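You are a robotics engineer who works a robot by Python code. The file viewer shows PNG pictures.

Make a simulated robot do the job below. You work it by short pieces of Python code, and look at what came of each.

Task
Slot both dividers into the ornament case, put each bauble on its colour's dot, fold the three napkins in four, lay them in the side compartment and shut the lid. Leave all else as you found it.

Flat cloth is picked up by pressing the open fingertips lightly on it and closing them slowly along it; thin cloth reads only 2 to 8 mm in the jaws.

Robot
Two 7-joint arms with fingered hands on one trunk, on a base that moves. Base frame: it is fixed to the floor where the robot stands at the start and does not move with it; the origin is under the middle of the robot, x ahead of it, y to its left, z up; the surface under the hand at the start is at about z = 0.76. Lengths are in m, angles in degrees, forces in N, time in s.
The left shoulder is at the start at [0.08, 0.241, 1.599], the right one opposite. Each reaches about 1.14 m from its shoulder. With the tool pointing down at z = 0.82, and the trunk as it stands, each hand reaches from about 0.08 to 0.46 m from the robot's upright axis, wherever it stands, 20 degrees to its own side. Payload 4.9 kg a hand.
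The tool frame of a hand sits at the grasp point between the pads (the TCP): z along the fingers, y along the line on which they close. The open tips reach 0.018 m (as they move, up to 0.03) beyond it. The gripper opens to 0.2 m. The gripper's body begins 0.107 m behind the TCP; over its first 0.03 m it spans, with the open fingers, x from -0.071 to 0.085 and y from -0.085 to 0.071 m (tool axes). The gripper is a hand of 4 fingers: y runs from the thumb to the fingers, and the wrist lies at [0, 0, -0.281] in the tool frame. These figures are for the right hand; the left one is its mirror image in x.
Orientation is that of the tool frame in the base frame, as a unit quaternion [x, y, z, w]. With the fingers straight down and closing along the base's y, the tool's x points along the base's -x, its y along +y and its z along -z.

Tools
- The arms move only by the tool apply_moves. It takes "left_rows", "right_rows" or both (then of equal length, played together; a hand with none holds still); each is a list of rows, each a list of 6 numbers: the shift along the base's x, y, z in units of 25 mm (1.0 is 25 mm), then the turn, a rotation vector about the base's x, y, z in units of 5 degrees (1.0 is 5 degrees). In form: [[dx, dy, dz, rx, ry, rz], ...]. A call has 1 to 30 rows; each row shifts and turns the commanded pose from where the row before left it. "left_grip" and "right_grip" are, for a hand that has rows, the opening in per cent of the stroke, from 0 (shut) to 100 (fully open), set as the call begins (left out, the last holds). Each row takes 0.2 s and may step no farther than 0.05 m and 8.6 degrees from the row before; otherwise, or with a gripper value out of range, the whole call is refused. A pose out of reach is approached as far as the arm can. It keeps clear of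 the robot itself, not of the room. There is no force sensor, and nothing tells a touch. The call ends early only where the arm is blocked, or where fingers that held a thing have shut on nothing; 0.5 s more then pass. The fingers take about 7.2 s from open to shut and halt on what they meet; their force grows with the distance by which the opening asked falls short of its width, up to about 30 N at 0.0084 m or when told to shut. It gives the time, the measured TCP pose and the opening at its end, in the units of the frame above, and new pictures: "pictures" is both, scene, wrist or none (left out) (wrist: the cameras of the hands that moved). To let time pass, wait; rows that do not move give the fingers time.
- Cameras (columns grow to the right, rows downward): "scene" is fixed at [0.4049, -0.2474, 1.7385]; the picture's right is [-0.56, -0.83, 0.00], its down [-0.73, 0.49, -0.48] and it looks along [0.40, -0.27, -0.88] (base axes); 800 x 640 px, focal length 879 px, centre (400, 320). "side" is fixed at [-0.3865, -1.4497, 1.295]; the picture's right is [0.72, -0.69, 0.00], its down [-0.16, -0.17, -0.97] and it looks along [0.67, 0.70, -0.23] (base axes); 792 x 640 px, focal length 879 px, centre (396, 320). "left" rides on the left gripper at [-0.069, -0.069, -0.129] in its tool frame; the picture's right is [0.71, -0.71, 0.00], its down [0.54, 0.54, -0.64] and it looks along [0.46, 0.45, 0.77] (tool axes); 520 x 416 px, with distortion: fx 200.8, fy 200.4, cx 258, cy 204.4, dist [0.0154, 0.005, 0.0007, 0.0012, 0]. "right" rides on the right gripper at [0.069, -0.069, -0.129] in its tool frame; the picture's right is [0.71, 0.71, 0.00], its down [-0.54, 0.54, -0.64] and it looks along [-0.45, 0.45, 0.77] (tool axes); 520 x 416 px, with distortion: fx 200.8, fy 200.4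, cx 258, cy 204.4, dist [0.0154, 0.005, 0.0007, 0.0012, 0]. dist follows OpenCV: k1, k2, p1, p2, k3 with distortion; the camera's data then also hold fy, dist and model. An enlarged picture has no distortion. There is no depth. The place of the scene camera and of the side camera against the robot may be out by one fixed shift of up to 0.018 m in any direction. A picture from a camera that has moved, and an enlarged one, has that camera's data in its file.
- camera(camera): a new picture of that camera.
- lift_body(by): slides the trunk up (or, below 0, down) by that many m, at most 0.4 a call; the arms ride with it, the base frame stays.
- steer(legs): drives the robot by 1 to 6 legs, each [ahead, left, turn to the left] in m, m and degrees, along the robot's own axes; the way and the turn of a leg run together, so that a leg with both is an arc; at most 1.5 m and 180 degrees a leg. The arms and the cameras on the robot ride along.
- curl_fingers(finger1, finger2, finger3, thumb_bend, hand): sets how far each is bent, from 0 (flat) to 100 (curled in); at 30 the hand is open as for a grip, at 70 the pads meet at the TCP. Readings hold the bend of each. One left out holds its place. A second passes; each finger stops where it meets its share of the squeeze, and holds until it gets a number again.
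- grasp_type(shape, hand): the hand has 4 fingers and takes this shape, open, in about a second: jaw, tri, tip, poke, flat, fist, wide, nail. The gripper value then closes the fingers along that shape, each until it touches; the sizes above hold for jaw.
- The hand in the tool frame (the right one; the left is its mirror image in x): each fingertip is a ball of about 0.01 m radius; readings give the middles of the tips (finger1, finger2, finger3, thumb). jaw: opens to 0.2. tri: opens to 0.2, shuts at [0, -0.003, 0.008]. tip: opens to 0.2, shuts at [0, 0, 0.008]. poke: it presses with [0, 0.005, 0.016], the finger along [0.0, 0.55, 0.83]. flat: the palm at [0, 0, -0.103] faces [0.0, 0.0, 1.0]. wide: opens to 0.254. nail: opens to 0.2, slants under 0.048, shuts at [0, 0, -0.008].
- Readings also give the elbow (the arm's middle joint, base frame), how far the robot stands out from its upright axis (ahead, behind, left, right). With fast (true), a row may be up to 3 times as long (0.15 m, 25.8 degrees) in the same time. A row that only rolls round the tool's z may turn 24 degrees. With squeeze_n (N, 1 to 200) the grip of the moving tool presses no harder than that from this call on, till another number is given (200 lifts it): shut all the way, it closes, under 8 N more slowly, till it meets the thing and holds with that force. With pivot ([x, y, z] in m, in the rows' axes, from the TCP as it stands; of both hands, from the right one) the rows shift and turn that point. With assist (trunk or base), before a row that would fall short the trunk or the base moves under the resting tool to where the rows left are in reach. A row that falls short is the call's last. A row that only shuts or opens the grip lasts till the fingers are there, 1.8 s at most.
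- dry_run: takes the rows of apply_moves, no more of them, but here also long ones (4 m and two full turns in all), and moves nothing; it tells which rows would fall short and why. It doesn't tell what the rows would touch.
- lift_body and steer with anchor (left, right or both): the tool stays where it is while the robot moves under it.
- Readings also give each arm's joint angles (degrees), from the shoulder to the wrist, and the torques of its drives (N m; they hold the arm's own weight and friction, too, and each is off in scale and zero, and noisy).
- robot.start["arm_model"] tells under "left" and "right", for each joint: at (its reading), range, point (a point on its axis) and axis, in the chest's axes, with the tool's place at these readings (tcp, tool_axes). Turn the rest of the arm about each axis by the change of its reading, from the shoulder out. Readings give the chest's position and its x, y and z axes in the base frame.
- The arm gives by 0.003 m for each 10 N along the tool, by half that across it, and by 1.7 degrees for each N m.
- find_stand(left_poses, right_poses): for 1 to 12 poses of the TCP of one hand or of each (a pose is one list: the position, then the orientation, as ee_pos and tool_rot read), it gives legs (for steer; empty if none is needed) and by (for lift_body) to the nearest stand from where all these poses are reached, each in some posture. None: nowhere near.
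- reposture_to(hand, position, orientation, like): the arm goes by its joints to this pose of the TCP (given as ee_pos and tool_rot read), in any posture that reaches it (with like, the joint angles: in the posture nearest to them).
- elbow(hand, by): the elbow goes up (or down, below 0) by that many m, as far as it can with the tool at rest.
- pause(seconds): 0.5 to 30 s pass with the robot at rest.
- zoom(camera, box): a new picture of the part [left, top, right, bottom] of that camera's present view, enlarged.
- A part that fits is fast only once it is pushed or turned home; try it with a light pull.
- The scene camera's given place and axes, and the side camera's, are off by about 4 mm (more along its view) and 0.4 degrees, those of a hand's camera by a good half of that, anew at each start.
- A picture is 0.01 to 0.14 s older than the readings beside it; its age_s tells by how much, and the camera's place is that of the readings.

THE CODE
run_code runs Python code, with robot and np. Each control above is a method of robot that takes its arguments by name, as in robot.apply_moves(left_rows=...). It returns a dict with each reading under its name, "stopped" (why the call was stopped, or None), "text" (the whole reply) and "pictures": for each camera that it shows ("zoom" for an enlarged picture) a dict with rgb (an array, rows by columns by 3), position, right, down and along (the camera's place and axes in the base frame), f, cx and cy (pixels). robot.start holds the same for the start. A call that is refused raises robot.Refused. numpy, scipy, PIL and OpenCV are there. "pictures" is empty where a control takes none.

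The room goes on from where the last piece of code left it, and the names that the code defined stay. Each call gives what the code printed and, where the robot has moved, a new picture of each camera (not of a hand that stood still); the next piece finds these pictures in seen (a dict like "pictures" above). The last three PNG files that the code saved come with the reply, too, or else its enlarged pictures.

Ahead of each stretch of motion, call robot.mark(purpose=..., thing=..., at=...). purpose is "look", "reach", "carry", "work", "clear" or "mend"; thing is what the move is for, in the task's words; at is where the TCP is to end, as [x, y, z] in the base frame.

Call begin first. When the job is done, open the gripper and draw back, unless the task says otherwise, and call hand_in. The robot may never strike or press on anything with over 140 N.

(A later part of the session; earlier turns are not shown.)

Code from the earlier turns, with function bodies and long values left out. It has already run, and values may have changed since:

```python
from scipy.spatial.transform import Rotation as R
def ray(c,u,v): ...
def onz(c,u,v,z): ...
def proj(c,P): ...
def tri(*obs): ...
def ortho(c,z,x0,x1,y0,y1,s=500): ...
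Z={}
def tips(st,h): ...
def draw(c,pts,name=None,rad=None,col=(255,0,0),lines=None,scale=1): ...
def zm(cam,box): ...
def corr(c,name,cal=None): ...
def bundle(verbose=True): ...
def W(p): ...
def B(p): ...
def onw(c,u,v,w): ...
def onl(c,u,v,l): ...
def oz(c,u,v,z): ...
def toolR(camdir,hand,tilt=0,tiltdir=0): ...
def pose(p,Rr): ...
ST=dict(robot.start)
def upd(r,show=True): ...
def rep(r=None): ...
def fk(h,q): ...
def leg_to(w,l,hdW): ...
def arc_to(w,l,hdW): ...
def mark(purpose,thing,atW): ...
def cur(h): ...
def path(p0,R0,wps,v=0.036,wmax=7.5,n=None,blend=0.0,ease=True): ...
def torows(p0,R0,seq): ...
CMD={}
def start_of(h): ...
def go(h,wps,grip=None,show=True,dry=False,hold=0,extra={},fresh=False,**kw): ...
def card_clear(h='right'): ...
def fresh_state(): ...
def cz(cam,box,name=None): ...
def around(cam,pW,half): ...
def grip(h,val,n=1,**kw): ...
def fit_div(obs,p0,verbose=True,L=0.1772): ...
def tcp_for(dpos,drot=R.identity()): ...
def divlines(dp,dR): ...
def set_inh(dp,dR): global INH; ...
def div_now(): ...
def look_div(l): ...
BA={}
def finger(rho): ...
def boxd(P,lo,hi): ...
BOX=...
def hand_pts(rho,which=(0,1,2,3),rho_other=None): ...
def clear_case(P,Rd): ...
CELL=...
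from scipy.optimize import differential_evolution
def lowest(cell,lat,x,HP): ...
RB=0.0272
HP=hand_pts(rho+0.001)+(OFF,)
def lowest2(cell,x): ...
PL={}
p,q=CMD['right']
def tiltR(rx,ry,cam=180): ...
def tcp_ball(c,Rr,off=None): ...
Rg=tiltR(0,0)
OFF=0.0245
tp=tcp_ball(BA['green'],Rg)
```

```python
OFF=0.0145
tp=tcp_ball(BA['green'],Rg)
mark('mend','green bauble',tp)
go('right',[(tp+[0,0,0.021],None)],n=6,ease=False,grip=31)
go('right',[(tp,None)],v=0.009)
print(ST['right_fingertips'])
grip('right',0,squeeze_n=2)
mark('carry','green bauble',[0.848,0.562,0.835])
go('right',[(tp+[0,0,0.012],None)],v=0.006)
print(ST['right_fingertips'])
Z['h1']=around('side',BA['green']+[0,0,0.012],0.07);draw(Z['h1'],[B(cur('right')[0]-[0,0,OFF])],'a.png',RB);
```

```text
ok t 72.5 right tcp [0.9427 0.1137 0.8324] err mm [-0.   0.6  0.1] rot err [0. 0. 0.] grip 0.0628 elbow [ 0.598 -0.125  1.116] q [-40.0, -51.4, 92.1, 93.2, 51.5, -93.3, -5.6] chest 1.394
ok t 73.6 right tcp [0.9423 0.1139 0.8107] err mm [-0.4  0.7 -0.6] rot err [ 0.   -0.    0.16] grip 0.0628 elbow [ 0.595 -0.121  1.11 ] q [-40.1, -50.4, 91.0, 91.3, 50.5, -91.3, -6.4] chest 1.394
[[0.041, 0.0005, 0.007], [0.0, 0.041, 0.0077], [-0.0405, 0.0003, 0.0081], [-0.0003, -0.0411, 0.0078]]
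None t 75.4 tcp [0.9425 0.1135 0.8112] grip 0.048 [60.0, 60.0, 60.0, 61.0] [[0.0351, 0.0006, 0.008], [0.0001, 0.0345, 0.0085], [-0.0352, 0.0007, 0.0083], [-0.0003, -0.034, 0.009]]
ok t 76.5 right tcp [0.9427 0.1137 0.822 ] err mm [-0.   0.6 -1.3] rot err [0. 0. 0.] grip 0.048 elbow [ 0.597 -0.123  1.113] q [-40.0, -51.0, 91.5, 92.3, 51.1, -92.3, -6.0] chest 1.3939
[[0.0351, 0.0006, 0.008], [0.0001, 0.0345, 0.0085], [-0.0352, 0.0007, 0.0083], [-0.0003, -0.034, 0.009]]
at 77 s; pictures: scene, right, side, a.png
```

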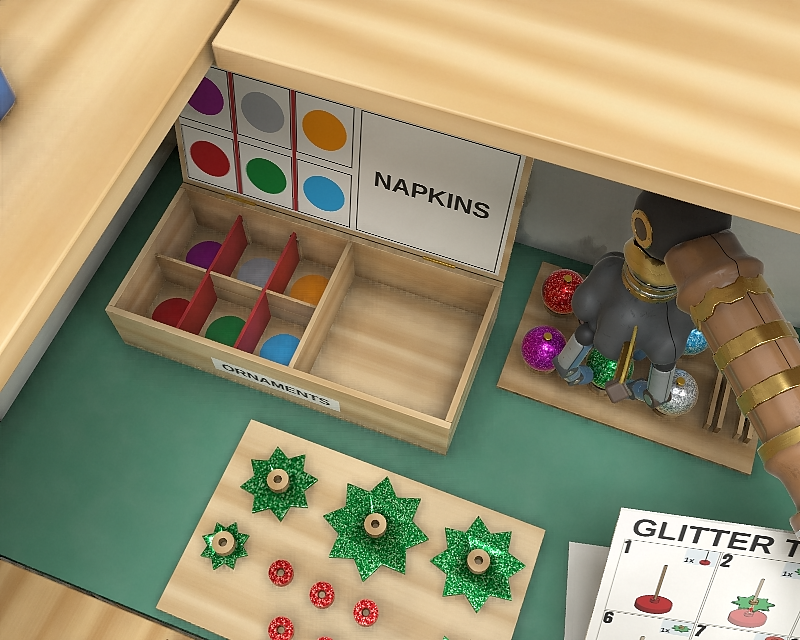

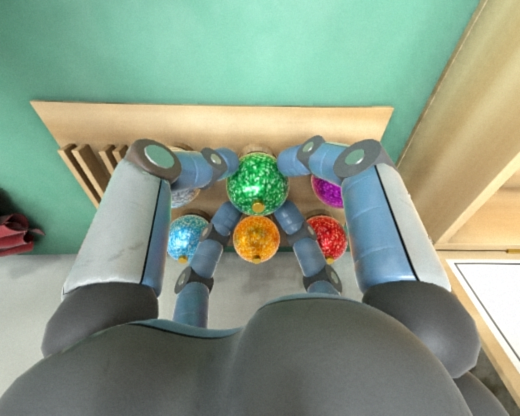

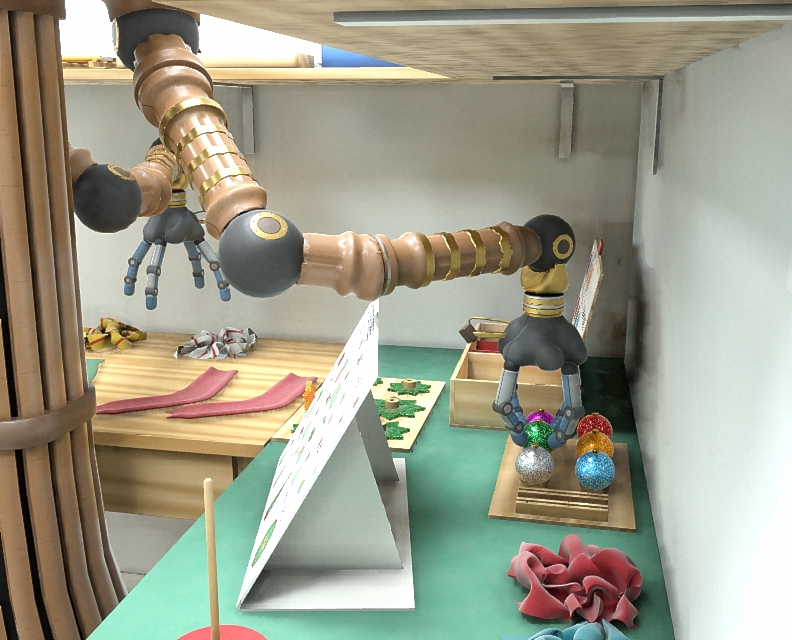

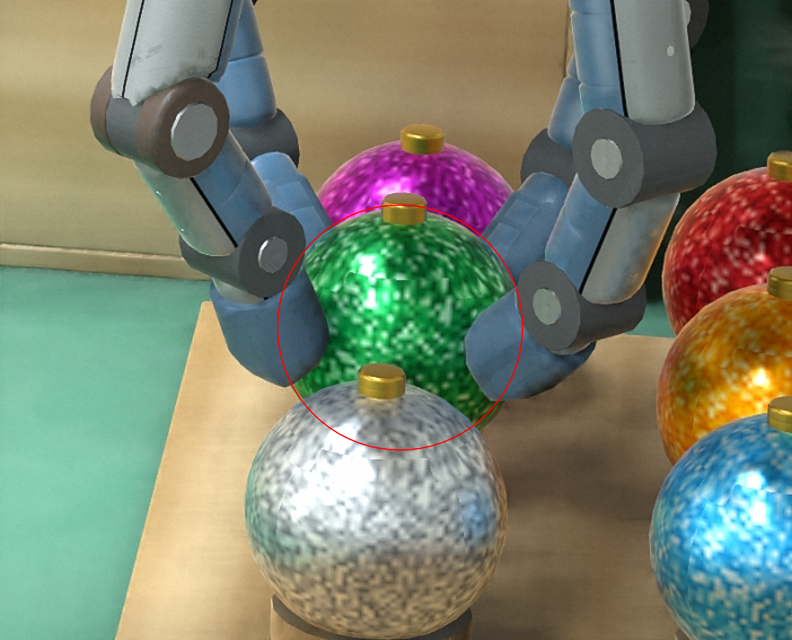

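```python
_f0=finger
def finger(rho):
    f=_f0(rho).copy();dz=0.008-f[3,1];f[1:,1]+=dz*np.array([0.1,0.6,1.0]);return f
def plan_cell(cell,rho,off,lim=12):
    global HP
    HP=hand_pts(rho)+(off,)
    s=differential_evolution(lambda x:lowest2(cell,x)+0.0001*np.hypot(x[0],x[1]),[(-lim,lim),(-lim,lim),(-0.011,0.011),(-0.004,0.004)],popsize=10,maxiter=25,seed=1,polish=False,tol=1e-3)
    return s.x,lowest2(cell,s.x)
x,d=plan_cell('green',0.0355,OFF);print(x,d)
Rp=tiltR(x[0],x[1]);cen=np.array([CELL['green'][0]+x[2],CELL['green'][1]+x[3],0.793+d+0.001]);tp2=tcp_ball(cen,Rp);print(tp2)
mark('carry','green bauble',tp2)
go('right',[([0.943,0.113,0.875],None),([0.89,0.17,0.905],None),([0.855,0.3,0.905],Rp),([tp2[0],tp2[1],0.905],None),(tp2+[0,0,0.012],None)],v=0.036,blend=0.8)
print(ST['right_fingertips'])
go('right',[(tp2,None)],v=0.006)
print(ST['right_fingertips'])
Z['h2']=cz('right',[190,110,330,260]);draw(Z['h2'],[B(cur('right')[0]+OFF*W(cur('right')[1].as_matrix()[:,2]))],'b.png',RB,col=(255,255,0),scale=1.5)
Z['h1']=around('side',cen,0.07);draw(Z['h1'],[B(cen)],'a.png',RB);
```

```text
[-0.0188  0.0075  0.0061 -0.    ] 0.029501953124999925
[0.8474 0.5622 0.838 ]
ok t 81.1 right tcp [0.8478 0.563  0.8487] err mm [ 0.4  0.8 -1.3] rot err [ 0.12  0.12 -0.1 ] grip 0.048 elbow [0.707 0.168 1.126] q [-92.3, -51.9, 103.3, 81.1, 50.1, -94.5, 30.2] chest 1.394
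[[0.0351, 0.0006, 0.008], [0.0001, 0.0345, 0.0085], [-0.0352, 0.0007, 0.0083], [-0.0003, -0.034, 0.009]]
ok t 82.3 right tcp [0.8476 0.5624 0.8376] err mm [ 0.1  0.3 -0.4] rot err [ 0.12  0.12 -0.1 ] grip 0.048 elbow [0.705 0.169 1.123] q [-92.3, -51.4, 102.8, 80.2, 49.7, -93.4, 29.8] chest 1.394
[[0.0351, 0.0006, 0.008], [0.0001, 0.0345, 0.0085], [-0.0352, 0.0007, 0.0083], [-0.0003, -0.034, 0.009]]
at 82 s; pictures: scene, right, side, b.png, a.png
```

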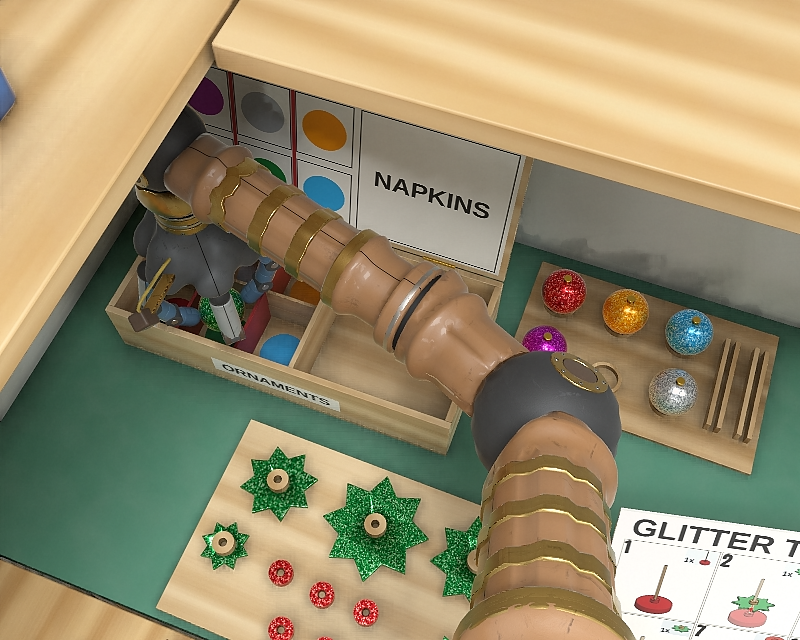

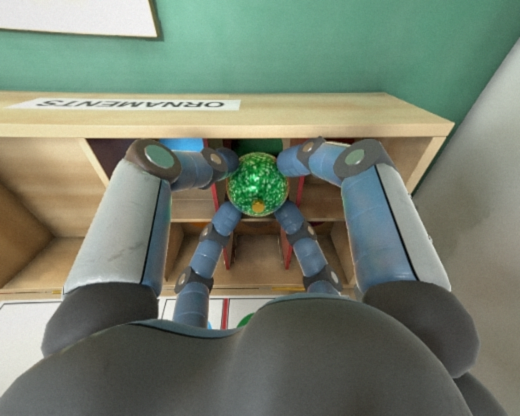

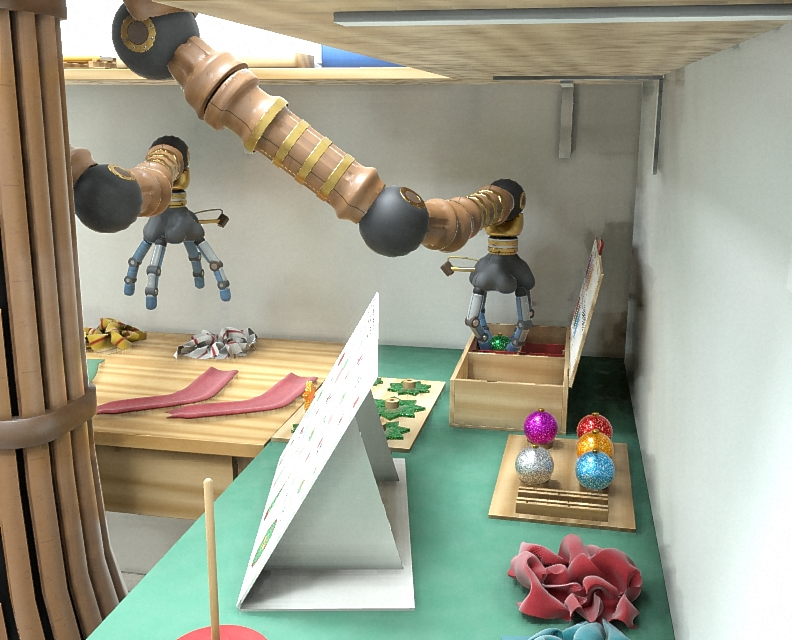

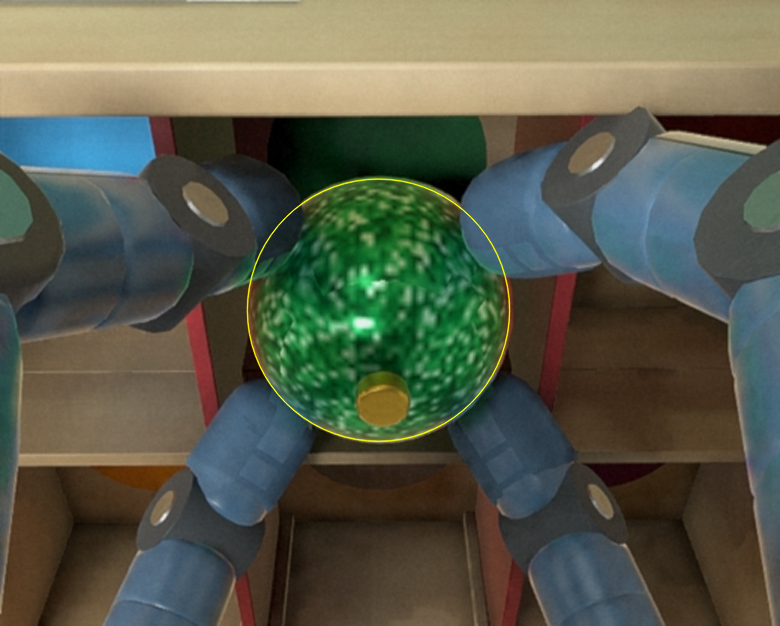

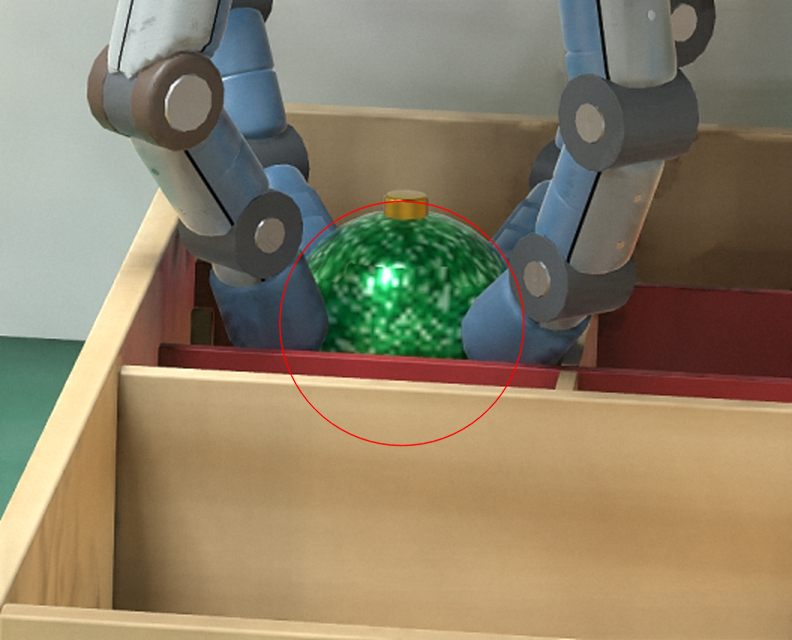

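```python
mark('clear','green bauble',tp2+[0,0,0.06])
go('right',[(tp2+[0,0,0.001],None)],n=1,ease=False,grip=27.5,hold=2)
print(ST['right_fingertips'])
go('right',[(tp2+[0,0,0.05],None)],v=0.02)
Z['h2']=cz('right',[190,90,330,260]);draw(Z['h2'],[],'b.png',scale=1.5);
```

```text
ok t 83.4 right tcp [0.8478 0.5627 0.8382] err mm [ 0.4  0.6 -0.8] rot err [ 0.02 -0.01 -0.1 ] grip 0.0532 elbow [0.705 0.169 1.123] q [-92.4, -51.5, 102.9, 80.1, 49.8, -93.5, 29.9] chest 1.394
[[0.0375, -0.0001, 0.0083], [-0.0009, 0.0372, 0.0083], [-0.0372, 0.0001, 0.008], [-0.0002, -0.0372, 0.0092]]
ok t 84.6 right tcp [0.8483 0.5623 0.8873] err mm [ 0.9  0.1 -0.7] rot err [ 0.13  0.   -0.1 ] grip 0.054 elbow [0.717 0.165 1.14 ] q [-91.8, -54.0, 104.3, 84.2, 52.2, -97.7, 31.7] chest 1.394
at 85 s; pictures: scene, right, side, b.png
```

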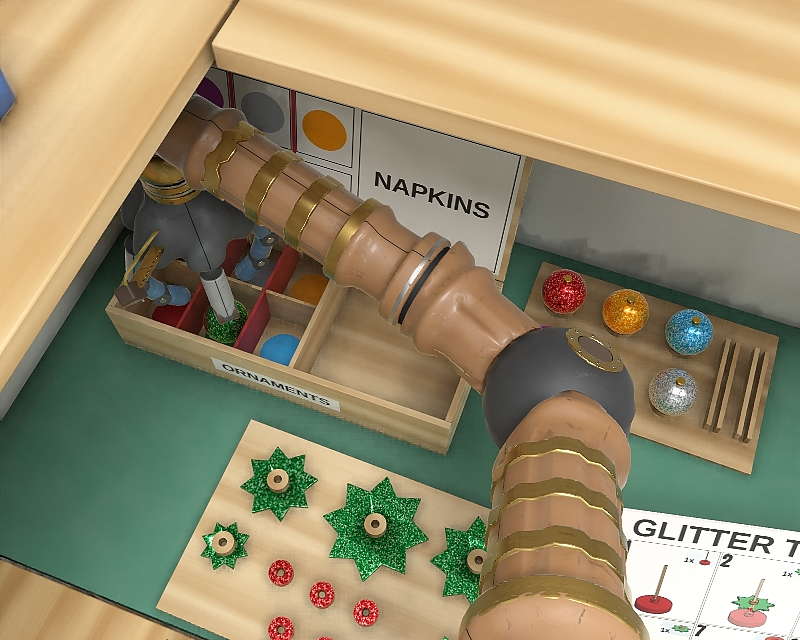

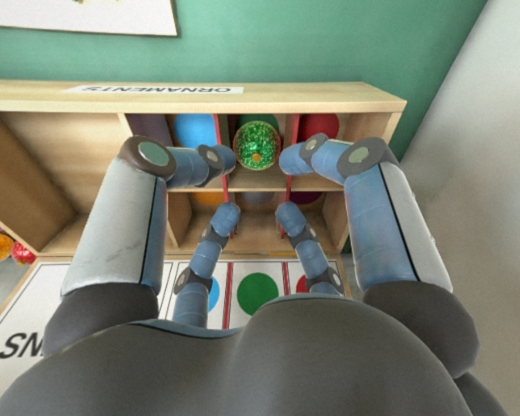

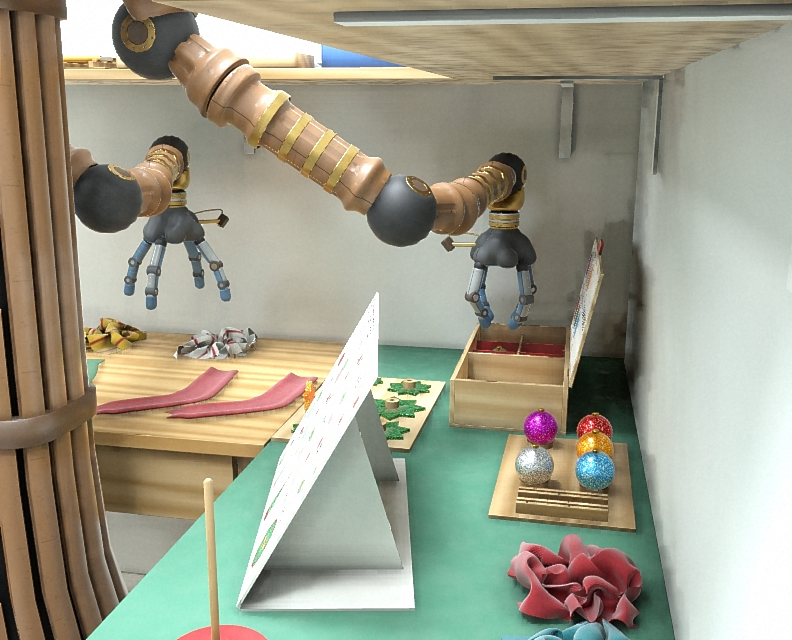

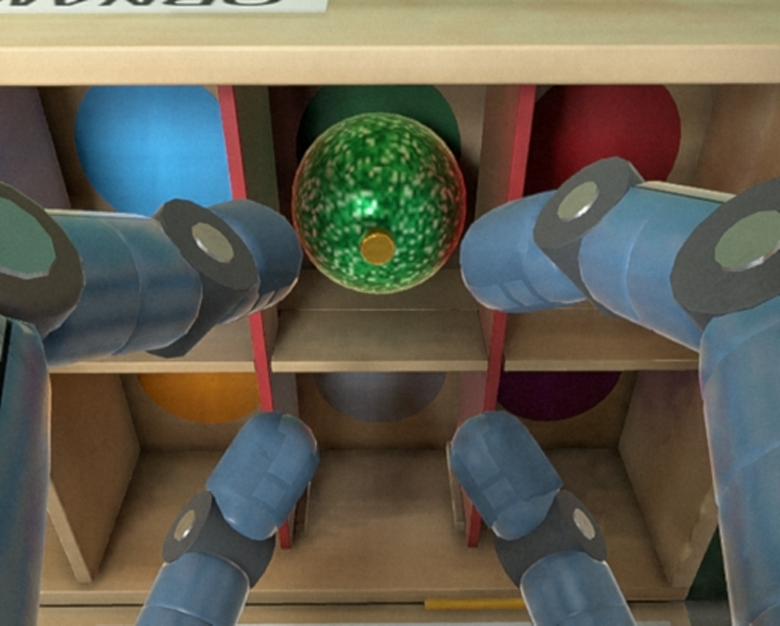

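```python
def world_pts(p,Rr,rho):
    P,Rd=hand_pts(rho)
    # body and camera of the right hand
    ex=np.array([[0.06,0,-0.125],[0,-0.06,-0.125],[-0.046,0,-0.125],[0,0.046,-0.125],[0,0,-0.16],[0,0,-0.281],[0.08,-0.08,-0.135]]);er=np.array([0.025,0.025,0.025,0.025,0.055,0.053,0.02])
    P=np.vstack([P,ex]);Rd=np.r_[Rd,er]
    return p+W(Rr.apply(P)),Rd
def lid_d(P):
    u=np.array([0.21,0,1]);u/=np.linalg.norm(u);n=np.array([u[2],0,-u[0]])
    Q=P-[0.9845,0,0.845];L=np.c_[Q@n,Q[:,1],Q@u]
    return np.minimum(boxd(L,np.array([0,0.26,0]),np.array([0.008,0.68,0.196])),boxd(L,np.array([0,0.435,0.19]),np.array([0.008,0.505,0.22])))
def env_clear(seq,rho,ball=None,skip=()):
    out={'lid':9,'wall':9,'case':9,'card':9,'balls':9}
    ridge=np.linspace([0.7027,0.09,1.026],[0.79,-0.32,1.026],40)
    for p,q in seq:
        P,Rd=world_pts(p,q,rho)
        if ball: P=np.vstack([P,p+ball*W(q.as_matrix()[:,2])]);Rd=np.r_[Rd,RB]
        out['lid']=min(out['lid'],(lid_d(P)-Rd).min());out['wall']=min(out['wall'],(1.105-P[:,0]-Rd).min(),(0.765-P[:,1]-Rd).min())
        out['case']=min(out['case'],(np.min([boxd(P,np.array(lo),np.array(hi)) for lo,hi in BOX+[([0.789,0.259,0.76],[0.985,0.267,0.8445])]],0)-Rd).min())
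        out['card']=min(out['card'],(np.linalg.norm(P[:,None]-ridge[None],axis=2).min(1)-Rd).min())
        for n in LEFT:
            if n not in skip: out['balls']=min(out['balls'],(np.linalg.norm(P-BA[n],axis=1)-Rd-RB-0.003).min())
    return {k:round(float(v),4) for k,v in out.items()}
LEFT=['silver','purple','red','orange','blue']
def reach_ball(n,Rr,dry=False):
    tp=tcp_ball(BA[n],Rr);ax=W(Rr.as_matrix()[:,2]);p0,q0=start_of('right')
    wps=[([min(p0[0],0.875),p0[1]-0.05,0.89],None),([0.875,0.28,0.89],Rr)]
    if BA[n][0]>1.0: wps+=[([0.9,min(0.17,tp[1]+0.05),0.885],None)]
    elif tp[1]<0.15: wps+=[([0.895,0.17,0.885],None)]
    wps+=[(tp-0.055*ax,None),(tp-0.02*ax,None)]
    seq=path(p0,q0,wps,v=0.04,blend=0.7)+[(tp-0.01*ax,Rr),(tp,Rr)]
    print('reach',n,len(seq),env_clear(seq,0.041,skip=[n]))
    if dry: return
    mark('reach',n+' bauble',tp)
    go('right',wps,v=0.04,blend=0.7,grip=30)
    go('right',[(tp,None)],v=0.01)
    print('card',card_clear())
def take_ball(n,sq=1.5):
    p,q=start_of('right')
    grip('right',0,squeeze_n=sq);w0=ST['right_grip_width']
    mark('carry',n+' bauble',list(CELL[n])+[0.84])
    r=go('right',[(p+[0,0,0.014],None)],v=0.007)
    print(w0,ST['right_grip_width'],ST['right_fingertips'])
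    return (not r['stopped']) and ST['right_grip_width']>0.04 and abs(ST['right_grip_width']-w0)<0.002
OFF=0.0205
x,d=plan_cell('silver',0.034,OFF);print(x,d);PL['silver']=(x,d)
Rs=tiltR(x[0],x[1])
reach_ball('silver',Rs)
ok=take_ball('silver');print(ok)
Z['h1']=around('side',BA['silver']+[0,0,0.012],0.07);draw(Z['h1'],[B(cur('right')[0]+OFF*W(cur('right')[1].as_matrix()[:,2]))],'a.png',RB);
```

```text
[ 0.0465 -0.0526 -0.0044 -0.    ] 0.02182031250000005
reach silver 18 {'lid': 0.0525, 'wall': 0.1017, 'case': 0.0252, 'card': 0.0814, 'balls': 0.0218}
ok t 88.9 right tcp [0.9416 0.0362 0.8364] err mm [-0.   0.9 -1.1] rot err [ 0.07  0.06 -0.1 ] grip 0.0607 elbow [ 0.571 -0.159  1.126] q [-33.2, -53.1, 91.4, 92.5, 53.2, -92.3, -12.5] chest 1.3942
ok t 90.1 right tcp [0.942  0.0358 0.8165] err mm [ 0.4  0.5 -1. ] rot err [ 0.07  0.06 -0.1 ] grip 0.0607 elbow [ 0.569 -0.154  1.12 ] q [-33.4, -52.2, 90.5, 90.6, 52.2, -90.5, -13.3] chest 1.3942
card 0.029
None t 91.3 tcp [0.942  0.0358 0.817 ] grip 0.048 [61.0, 61.0, 60.0, 60.0] [[0.0325, 0.0004, 0.0089], [-0.0002, 0.0331, 0.0075], [-0.0339, -0.0003, 0.01], [-0.0007, -0.0341, 0.007]]
ok t 92.6 right tcp [0.9423 0.0364 0.8306] err mm [ 0.7  1.1 -0.9] rot err [ 0.07  0.06 -0.1 ] grip 0.0475 elbow [ 0.572 -0.158  1.125] q [-33.3, -52.9, 91.1, 91.8, 53.0, -91.7, -12.7] chest 1.3942
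0.048 0.0475 [[0.0325, 0.0004, 0.0089], [-0.0002, 0.0331, 0.0075], [-0.0339, -0.0003, 0.01], [-0.0007, -0.0341, 0.007]]
True
at 93 s; pictures: scene, right, side, a.png
```

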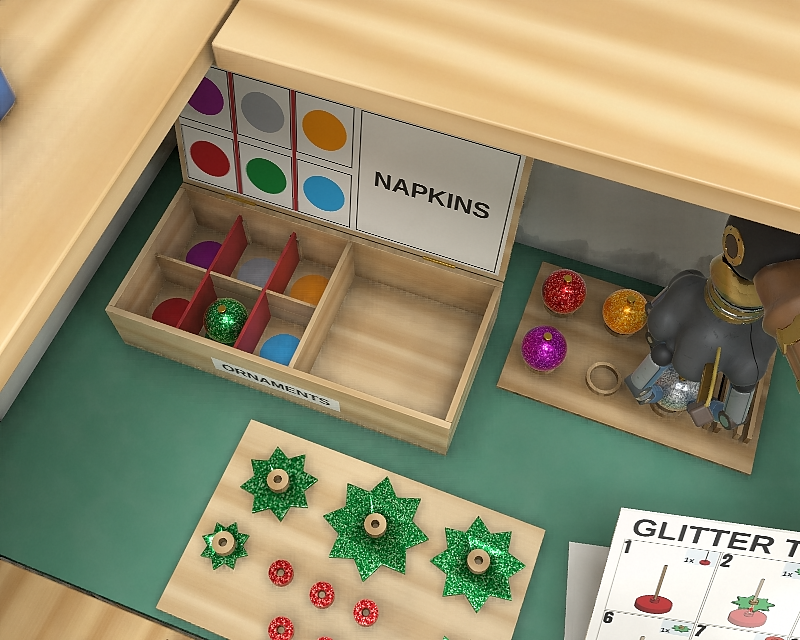

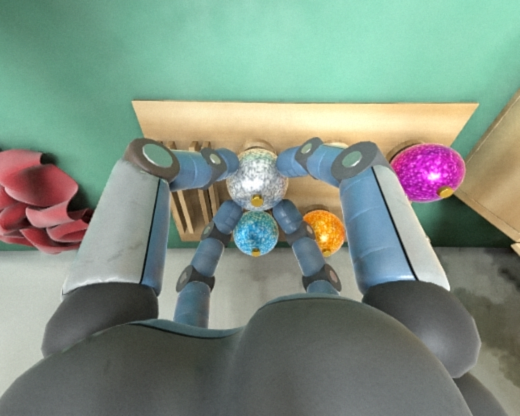

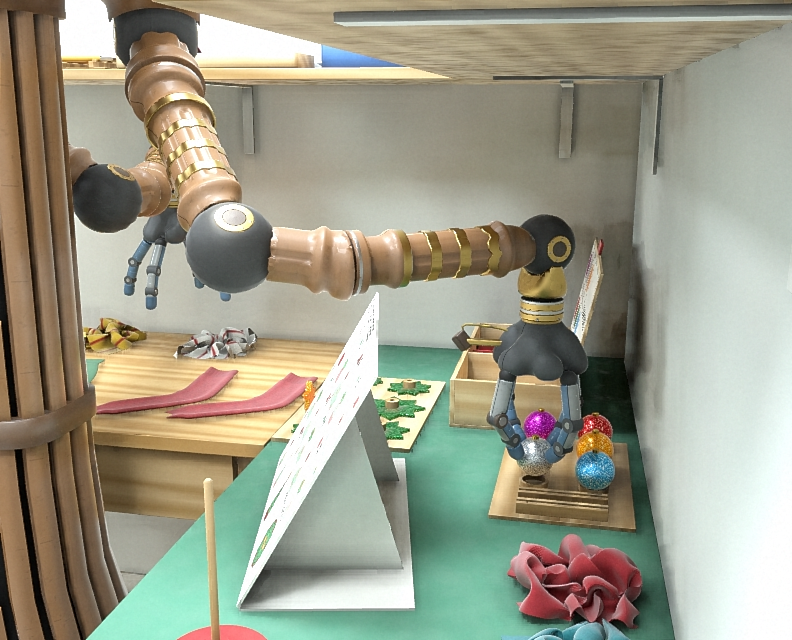

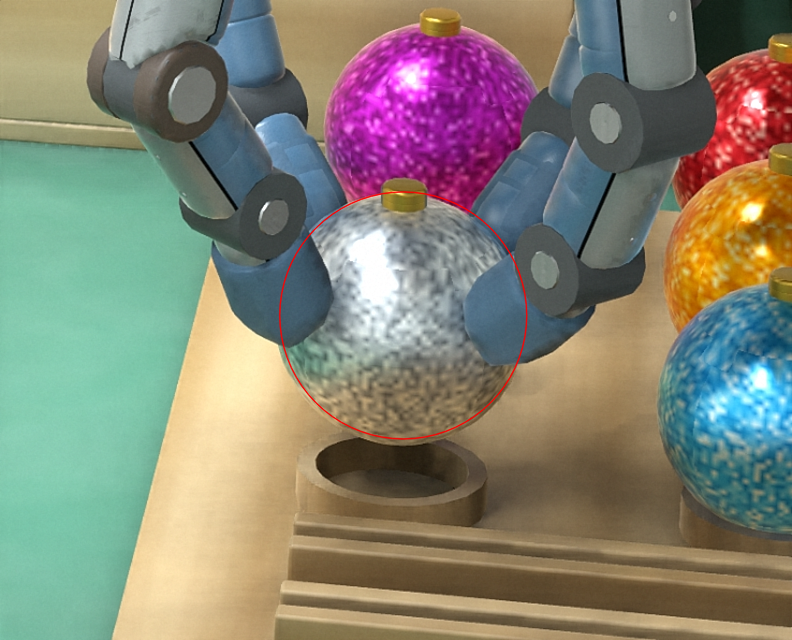

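```python
def place_ball(n,x,dry=False,rho=0.034):
    global HP
    HP=hand_pts(rho)+(OFF,);d=lowest2(n,x)
    Rp=tiltR(x[0],x[1]);cen=np.array([CELL[n][0]+x[2],CELL[n][1]+x[3],0.793+d+0.0015]);tp=tcp_ball(cen,Rp)
    p0,q0=start_of('right');zc=0.905
    wps=[([p0[0]-0.005,p0[1],0.875],None)]
    if p0[0]>1.0: wps+=[([0.91,min(0.17,p0[1]+0.04),zc],None)]
    elif p0[1]<0.15: wps+=[([0.9,0.17,zc],None)]
    else: wps+=[([0.905,0.2,zc],None)]
    wm=min(tp[0],0.9)
    wps+=[([wm,0.3,zc],Rp),([min(tp[0],0.915),tp[1]-0.025,zc],None),([tp[0],tp[1],tp[2]+0.04],None),(tp+[0,0,0.01],None)]
    kw=dict(v=0.036,blend=0.6)
    seq=path(p0,q0,wps,**kw)
    print('place',n,'drop',round(d,4),len(seq),env_clear(seq[1:],rho,ball=OFF,skip=[n]),env_clear([(tp,Rp)],rho+0.003,skip=[n]))
    if dry:
        go('right',wps+[(tp,None)],dry=True,**kw);return
    mark('carry',n+' bauble',tp)
    r=go('right',wps,**kw)
    assert not r['stopped'] and ST['right_grip_width']>0.04
    go('right',[(tp,None)],v=0.01,n=2)
    print(ST['right_fingertips'])
    mark('clear',n+' bauble',tp+[0,0,0.05])
    go('right',[(tp+[0,0,0.001],None)],n=1,ease=False,grip=26.5,hold=2)
    go('right',[(tp+[-0.003 if tp[0]>0.9 else 0,0,0.04],None)],v=0.02)
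    LEFT.remove(n)
x=np.array([0,-4,-0.004,0]);place_ball('silver',x,dry=True)
```

```text
place silver drop 0.0237 19 {'lid': 0.0123, 'wall': 0.1106, 'case': 0.0068, 'card': 0.0824, 'balls': 0.0416} {'lid': 0.0097, 'wall': 0.1208, 'case': -0.001, 'card': 0.443, 'balls': 0.295}
19 every row is in reach
right fingertips at the last pose, as now bent (base frame): [[0.999, -0.405, 0.828], [1.025, -0.443, 0.832], [0.987, -0.471, 0.831], [0.959, -0.432, 0.828]]
at 93 s; pictures: scene, side
```

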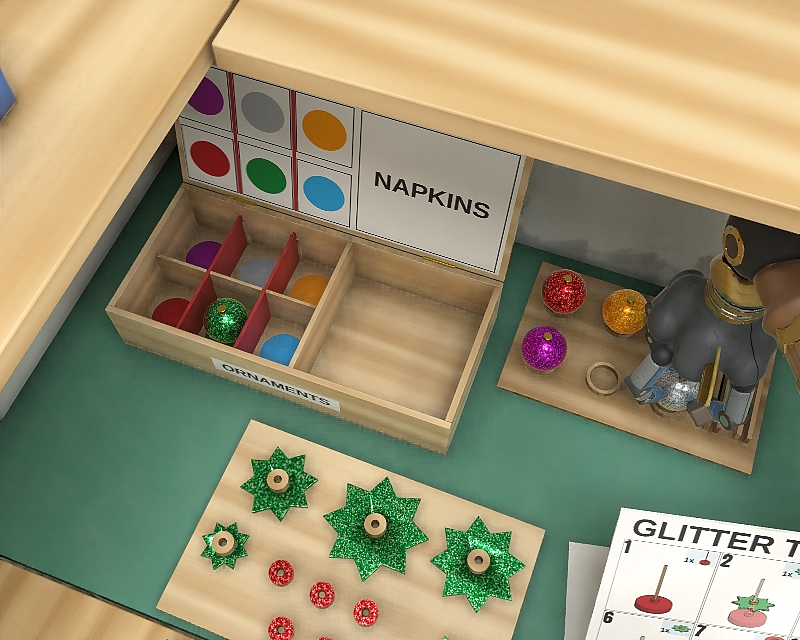

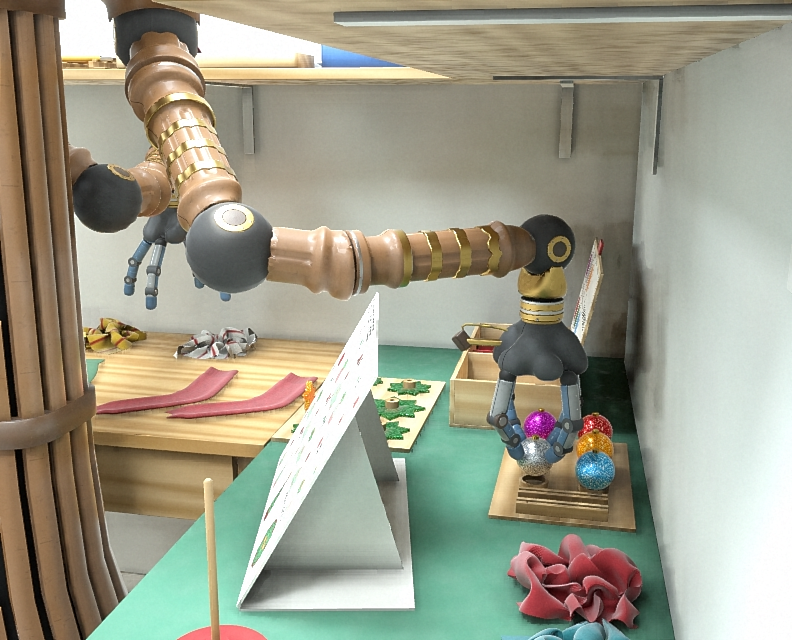

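```python
place_ball('silver',x)
for n in LEFT:
    PL[n]=plan_cell(n,0.034,OFF);print(n,PL[n])
xp=PL['purple'][0].copy();xp[1]=min(xp[1],-2)
reach_ball('purple',tiltR(xp[0],xp[1]),dry=True)
```

```text
place silver drop 0.0237 19 {'lid': 0.0123, 'wall': 0.1106, 'case': 0.0068, 'card': 0.0824, 'balls': 0.0416} {'lid': 0.0097, 'wall': 0.1208, 'case': -0.001, 'card': 0.443, 'balls': 0.295}
ok t 97.6 right tcp [0.9268 0.563  0.8489] err mm [-0.1  0.8  0.2] rot err [ 0.13 -0.13  0.14] grip 0.0475 elbow [0.723 0.185 1.153] q [-95.0, -55.9, 104.8, 70.6, 49.3, -88.9, 23.9] chest 1.3944
ok t 98.4 right tcp [0.9278 0.5629 0.8385] err mm [ 0.9  0.7 -0.2] rot err [ 0.13 -0.13  0.14] grip 0.0475 elbow [0.721 0.188 1.15 ] q [-95.3, -55.6, 104.5, 69.4, 49.1, -87.8, 23.4] chest 1.3944
[[0.0329, 0.0007, 0.0087], [-0.0002, 0.0331, 0.0075], [-0.0345, 0.0004, 0.0082], [-0.0007, -0.0341, 0.007]]
ok t 99.3 right tcp [0.9274 0.5627 0.8396] err mm [ 0.6  0.5 -0.1] rot err [ 0.13 -0.13  0.14] grip 0.052 elbow [0.722 0.187 1.15 ] q [-95.2, -55.6, 104.5, 69.6, 49.1, -88.0, 23.5] chest 1.3944
ok t 100.3 right tcp [0.9248 0.563  0.8788] err mm [0.9 0.8 0.1] rot err [ 0.13 -0.13  0.14] grip 0.0535 elbow [0.73  0.18  1.163] q [-94.2, -57.4, 105.2, 73.7, 50.5, -91.7, 25.2] chest 1.3944
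purple (array([ 9.2262, -0.0189, -0.0074,  0.    ]), 0.02916796874999994)
red (array([ 2.8187, -0.031 ,  0.0034, -0.0039]), 0.02972460937499999)
orange (array([-1.6766,  0.0129, -0.0029,  0.0033]), 0.028277343750000017)
blue (array([-6.6635,  0.0427,  0.0041,  0.0004]), 0.02772070312500008)
reach purple 15 {'lid': 0.0195, 'wall': 0.1015, 'case': 0.0209, 'card': 0.1208, 'balls': 0.0222}
at 100 s; pictures: scene, right, side
```

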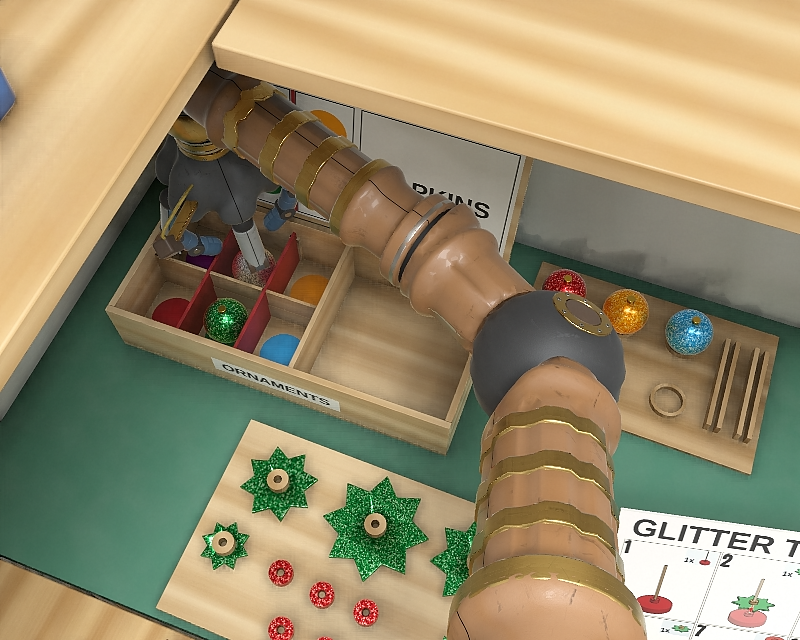

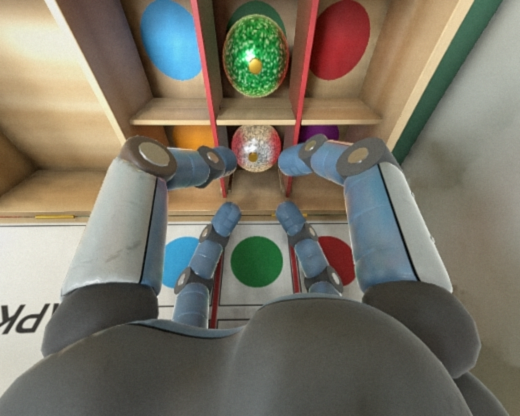

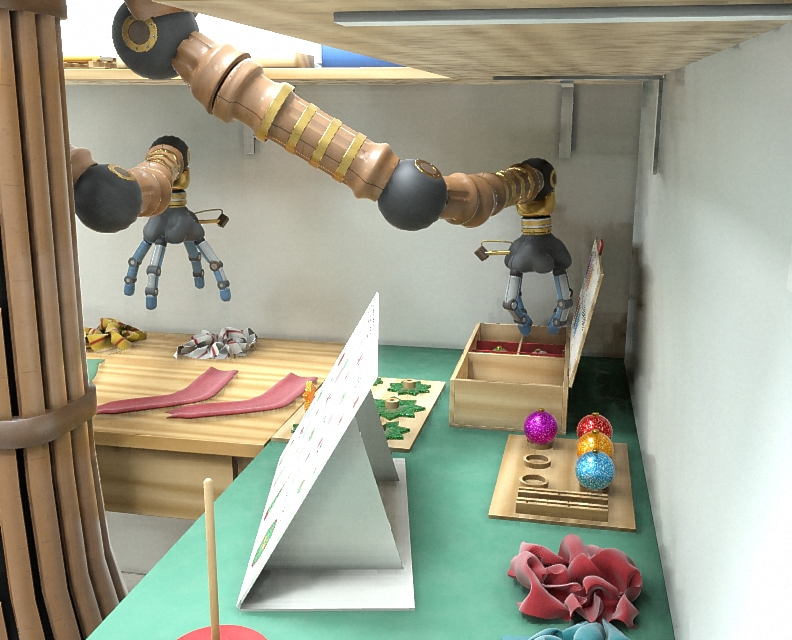

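```python
reach_ball('purple',tiltR(xp[0],xp[1]))
ok=take_ball('purple');print(ok)
assert ok
place_ball('purple',xp,dry=True)
```

```text
reach purple 15 {'lid': 0.0195, 'wall': 0.1015, 'case': 0.0209, 'card': 0.1208, 'balls': 0.0222}
ok t 103.4 right tcp [0.9431 0.1852 0.8362] err mm [0.4 0.8 0.3] rot err [-0.18 -0.1   0.18] grip 0.0602 elbow [ 0.594 -0.105  1.097] q [-41.6, -47.8, 94.4, 94.9, 53.6, -88.9, -4.5] chest 1.3943
ok t 104.2 right tcp [0.9437 0.1881 0.8164] err mm [0.3 0.4 0.2] rot err [-0.06 -0.2   0.18] grip 0.0602 elbow [ 0.593 -0.1    1.091] q [-41.9, -46.9, 93.6, 93.1, 52.6, -87.0, -5.2] chest 1.3943
card 0.011
None t 105.9 tcp [0.9434 0.1883 0.8165] grip 0.0462 [61.0, 61.0, 60.0, 61.0] [[0.0326, 0.0, 0.0082], [-0.0001, 0.0326, 0.008], [-0.0342, 0.0008, 0.0079], [0.0003, -0.0332, 0.0073]]
ok t 106.9 right tcp [0.9431 0.1881 0.8299] err mm [-0.3  0.5 -0.3] rot err [-0.17 -0.21  0.17] grip 0.0462 elbow [ 0.594 -0.103  1.095] q [-41.8, -47.6, 94.0, 94.4, 53.2, -88.2, -4.4] chest 1.3943
0.0462 0.0462 [[0.0326, 0.0, 0.0082], [-0.0001, 0.0326, 0.008], [-0.0342, 0.0008, 0.0079], [0.0003, -0.0332, 0.0073]]
True
place purple drop 0.0304 17 {'lid': 0.0125, 'wall': 0.0802, 'case': 0.0039, 'card': 0.108, 'balls': 0.0568} {'lid': 0.0098, 'wall': 0.0796, 'case': -0.0012, 'card': 0.4912, 'balls': 0.3596}
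17 every row is in reach
right fingertips at the last pose, as now bent (base frame): [[1.055, -0.361, 0.84], [1.082, -0.4, 0.842], [1.044, -0.427, 0.834], [1.018, -0.388, 0.833]]
at 107 s; pictures: scene, right, side
```

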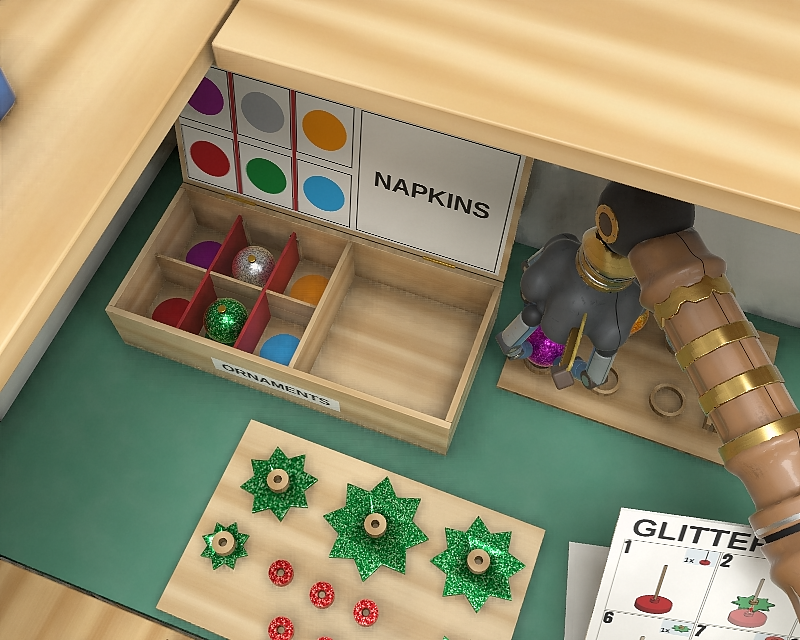

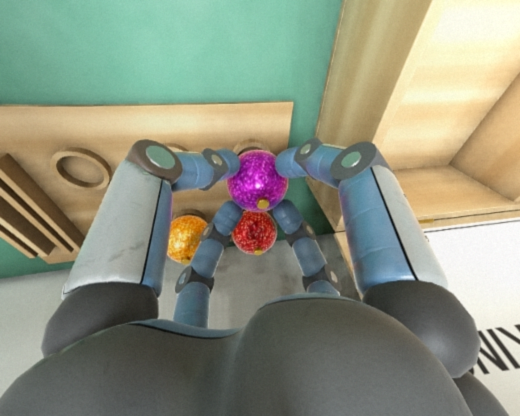

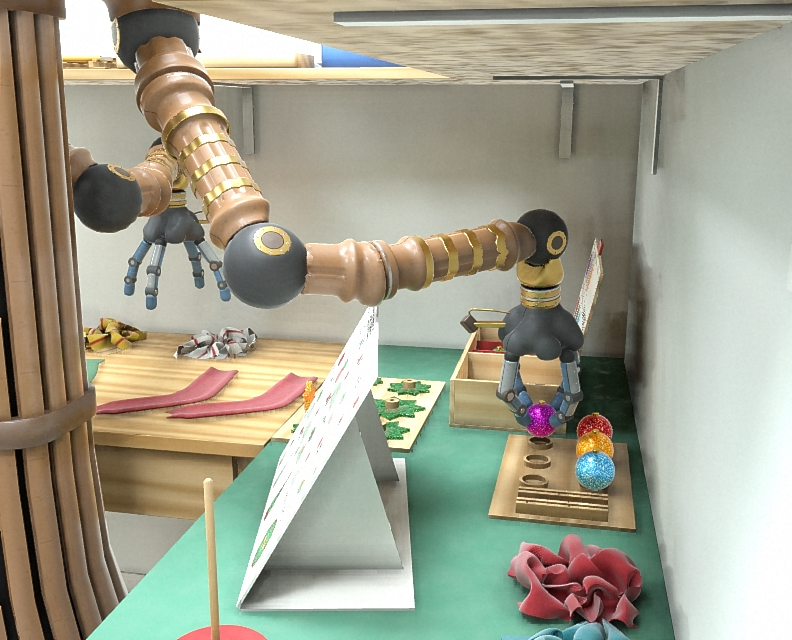

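```python
place_ball('purple',xp)
for n,ts in (('red',[(3,-5),(5,-7),(4,-9)]),('orange',[(-2,-5),(0,-7)]),('blue',[(-4,-5),(-2,-7)])):
    for t in ts:
        print(t,end=' ');reach_ball(n,tiltR(*t),dry=True)
```

```text
place purple drop 0.0304 17 {'lid': 0.0125, 'wall': 0.0802, 'case': 0.0039, 'card': 0.108, 'balls': 0.0568} {'lid': 0.0098, 'wall': 0.0796, 'case': -0.0012, 'card': 0.4912, 'balls': 0.3596}
ok t 110.8 right tcp [0.9243 0.6337 0.8548] err mm [ 0.2  0.6 -0.3] rot err [0.03 0.16 0.12] grip 0.0462 elbow [0.721 0.217 1.16 ] q [-99.9, -56.8, 108.2, 64.9, 54.4, -80.8, 22.1] chest 1.3938
ok t 111.5 right tcp [0.9239 0.6331 0.8448] err mm [-0.2  0.1 -0.3] rot err [0.15 0.17 0.12] grip 0.0462 elbow [0.719 0.218 1.157] q [-100.0, -56.3, 108.0, 64.0, 54.2, -79.8, 21.6] chest 1.3938
[[0.0311, 0.0, 0.0087], [-0.0001, 0.0326, 0.008], [-0.0342, 0.0008, 0.0079], [0.0003, -0.0332, 0.0073]]
ok t 112.6 right tcp [0.9244 0.6332 0.8455] err mm [ 0.2  0.1 -0.6] rot err [0.15 0.17 0.12] grip 0.0515 elbow [0.72  0.218 1.157] q [-100.0, -56.4, 108.0, 64.1, 54.2, -79.8, 21.7] chest 1.3938
ok t 113.8 right tcp [0.9215 0.6341 0.8841] err mm [ 0.3  1.1 -1. ] rot err [0.16 0.05 0.11] grip 0.054 elbow [0.728 0.211 1.169] q [-98.8, -58.1, 108.3, 68.3, 55.3, -83.3, 23.9] chest 1.3938
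(3, -5) reach red 20 {'lid': 0.0156, 'wall': 0.0216, 'case': 0.0172, 'card': 0.0953, 'balls': 0.016}
(5, -7) reach red 19 {'lid': 0.0188, 'wall': 0.0241, 'case': 0.019, 'card': 0.0945, 'balls': 0.0154}
(4, -9) reach red 19 {'lid': 0.0186, 'wall': 0.0268, 'case': 0.0174, 'card': 0.0932, 'balls': 0.0158}
(-2, -5) reach orange 20 {'lid': 0.0332, 'wall': 0.0231, 'case': 0.0232, 'card': 0.0963, 'balls': 0.0162}
(0, -7) reach orange 20 {'lid': 0.0331, 'wall': 0.0258, 'case': 0.0234, 'card': 0.0907, 'balls': 0.0167}
(-4, -5) reach blue 22 {'lid': 0.0331, 'wall': 0.0243, 'case': 0.023, 'card': 0.0582, 'balls': 0.0155}
(-2, -7) reach blue 22 {'lid': 0.0331, 'wall': 0.027, 'case': 0.0233, 'card': 0.0538, 'balls': 0.0161}
at 114 s; pictures: scene, right, side
```

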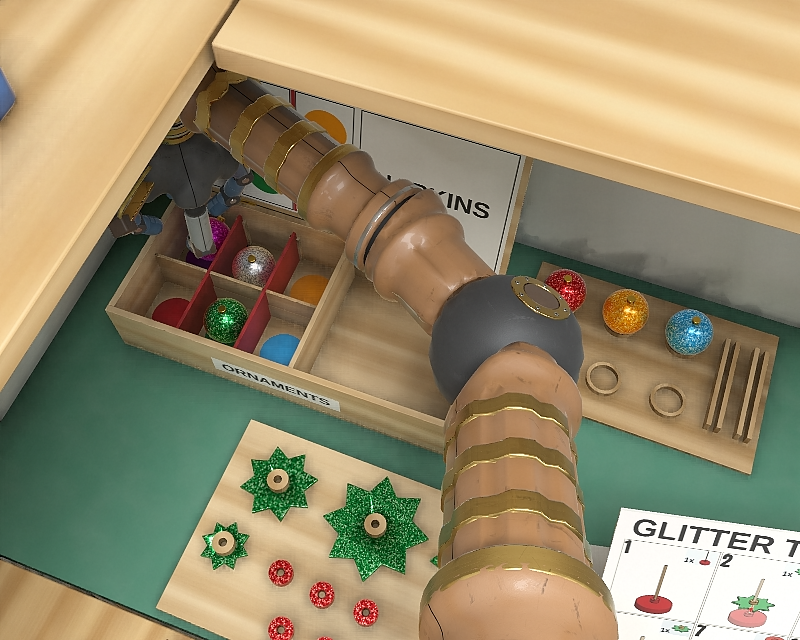

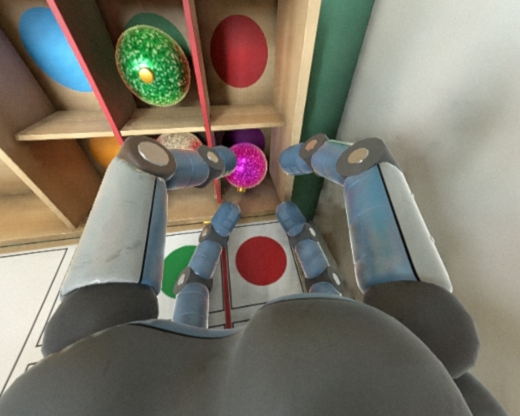

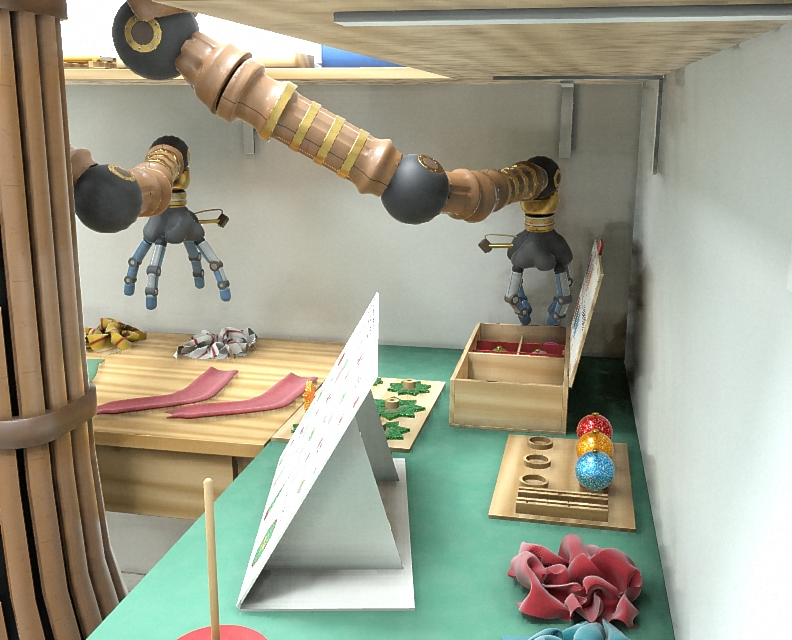

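```python
reach_ball('red',tiltR(3,-5))
ok=take_ball('red');print(ok)
assert ok
xr=np.array([3.5,-1,0.0034,-0.0025])
place_ball('red',xr,dry=True)
```

```text
reach red 20 {'lid': 0.0156, 'wall': 0.0216, 'case': 0.0172, 'card': 0.0953, 'balls': 0.016}
ok t 117.9 right tcp [1.0234 0.1876 0.8373] err mm [-0.9 -0.2  0. ] rot err [-0.16  0.07  0.2 ] grip 0.0602 elbow [ 0.655 -0.065  1.126] q [-53.4, -52.3, 99.7, 82.2, 50.2, -87.0, -5.7] chest 1.3939
ok t 118.7 right tcp [1.0258 0.1896 0.8172] err mm [-0.3  0.8 -0.2] rot err [-0.16  0.07  0.2 ] grip 0.0602 elbow [ 0.655 -0.059  1.121] q [-54.2, -51.5, 99.1, 79.9, 49.6, -84.9, -6.4] chest 1.3939
card 0.035
None t 120.0 tcp [1.0255 0.1894 0.8179] grip 0.0452 [61.0, 61.0, 60.0, 61.0] [[0.0325, -0.0009, 0.0088], [0.0007, 0.0334, 0.009], [-0.0345, -0.0003, 0.0087], [0.0005, -0.0326, 0.0079]]
ok t 121.1 right tcp [1.0256 0.1894 0.8308] err mm [-0.5  0.5 -0.6] rot err [-0.14 -0.04  0.04] grip 0.045 elbow [ 0.656 -0.063  1.125] q [-53.8, -52.2, 99.4, 81.3, 50.1, -86.1, -5.8] chest 1.3939
0.0452 0.045 [[0.0319, 0.0008, 0.0096], [0.0007, 0.0334, 0.009], [-0.0345, -0.0003, 0.0087], [0.0005, -0.0326, 0.0079]]
True
place red drop 0.0323 20 {'lid': 0.0201, 'wall': 0.0389, 'case': 0.0049, 'card': 0.0973, 'balls': 0.0394} {'lid': 0.0884, 'wall': 0.0727, 'case': -0.0009, 'card': 0.4803, 'balls': 0.4559}
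21 every row is in reach
right fingertips at the last pose, as now bent (base frame): [[1.009, -0.297, 0.84], [1.035, -0.334, 0.841], [0.997, -0.362, 0.837], [0.97, -0.323, 0.838]]
at 121 s; pictures: scene, right, side
```

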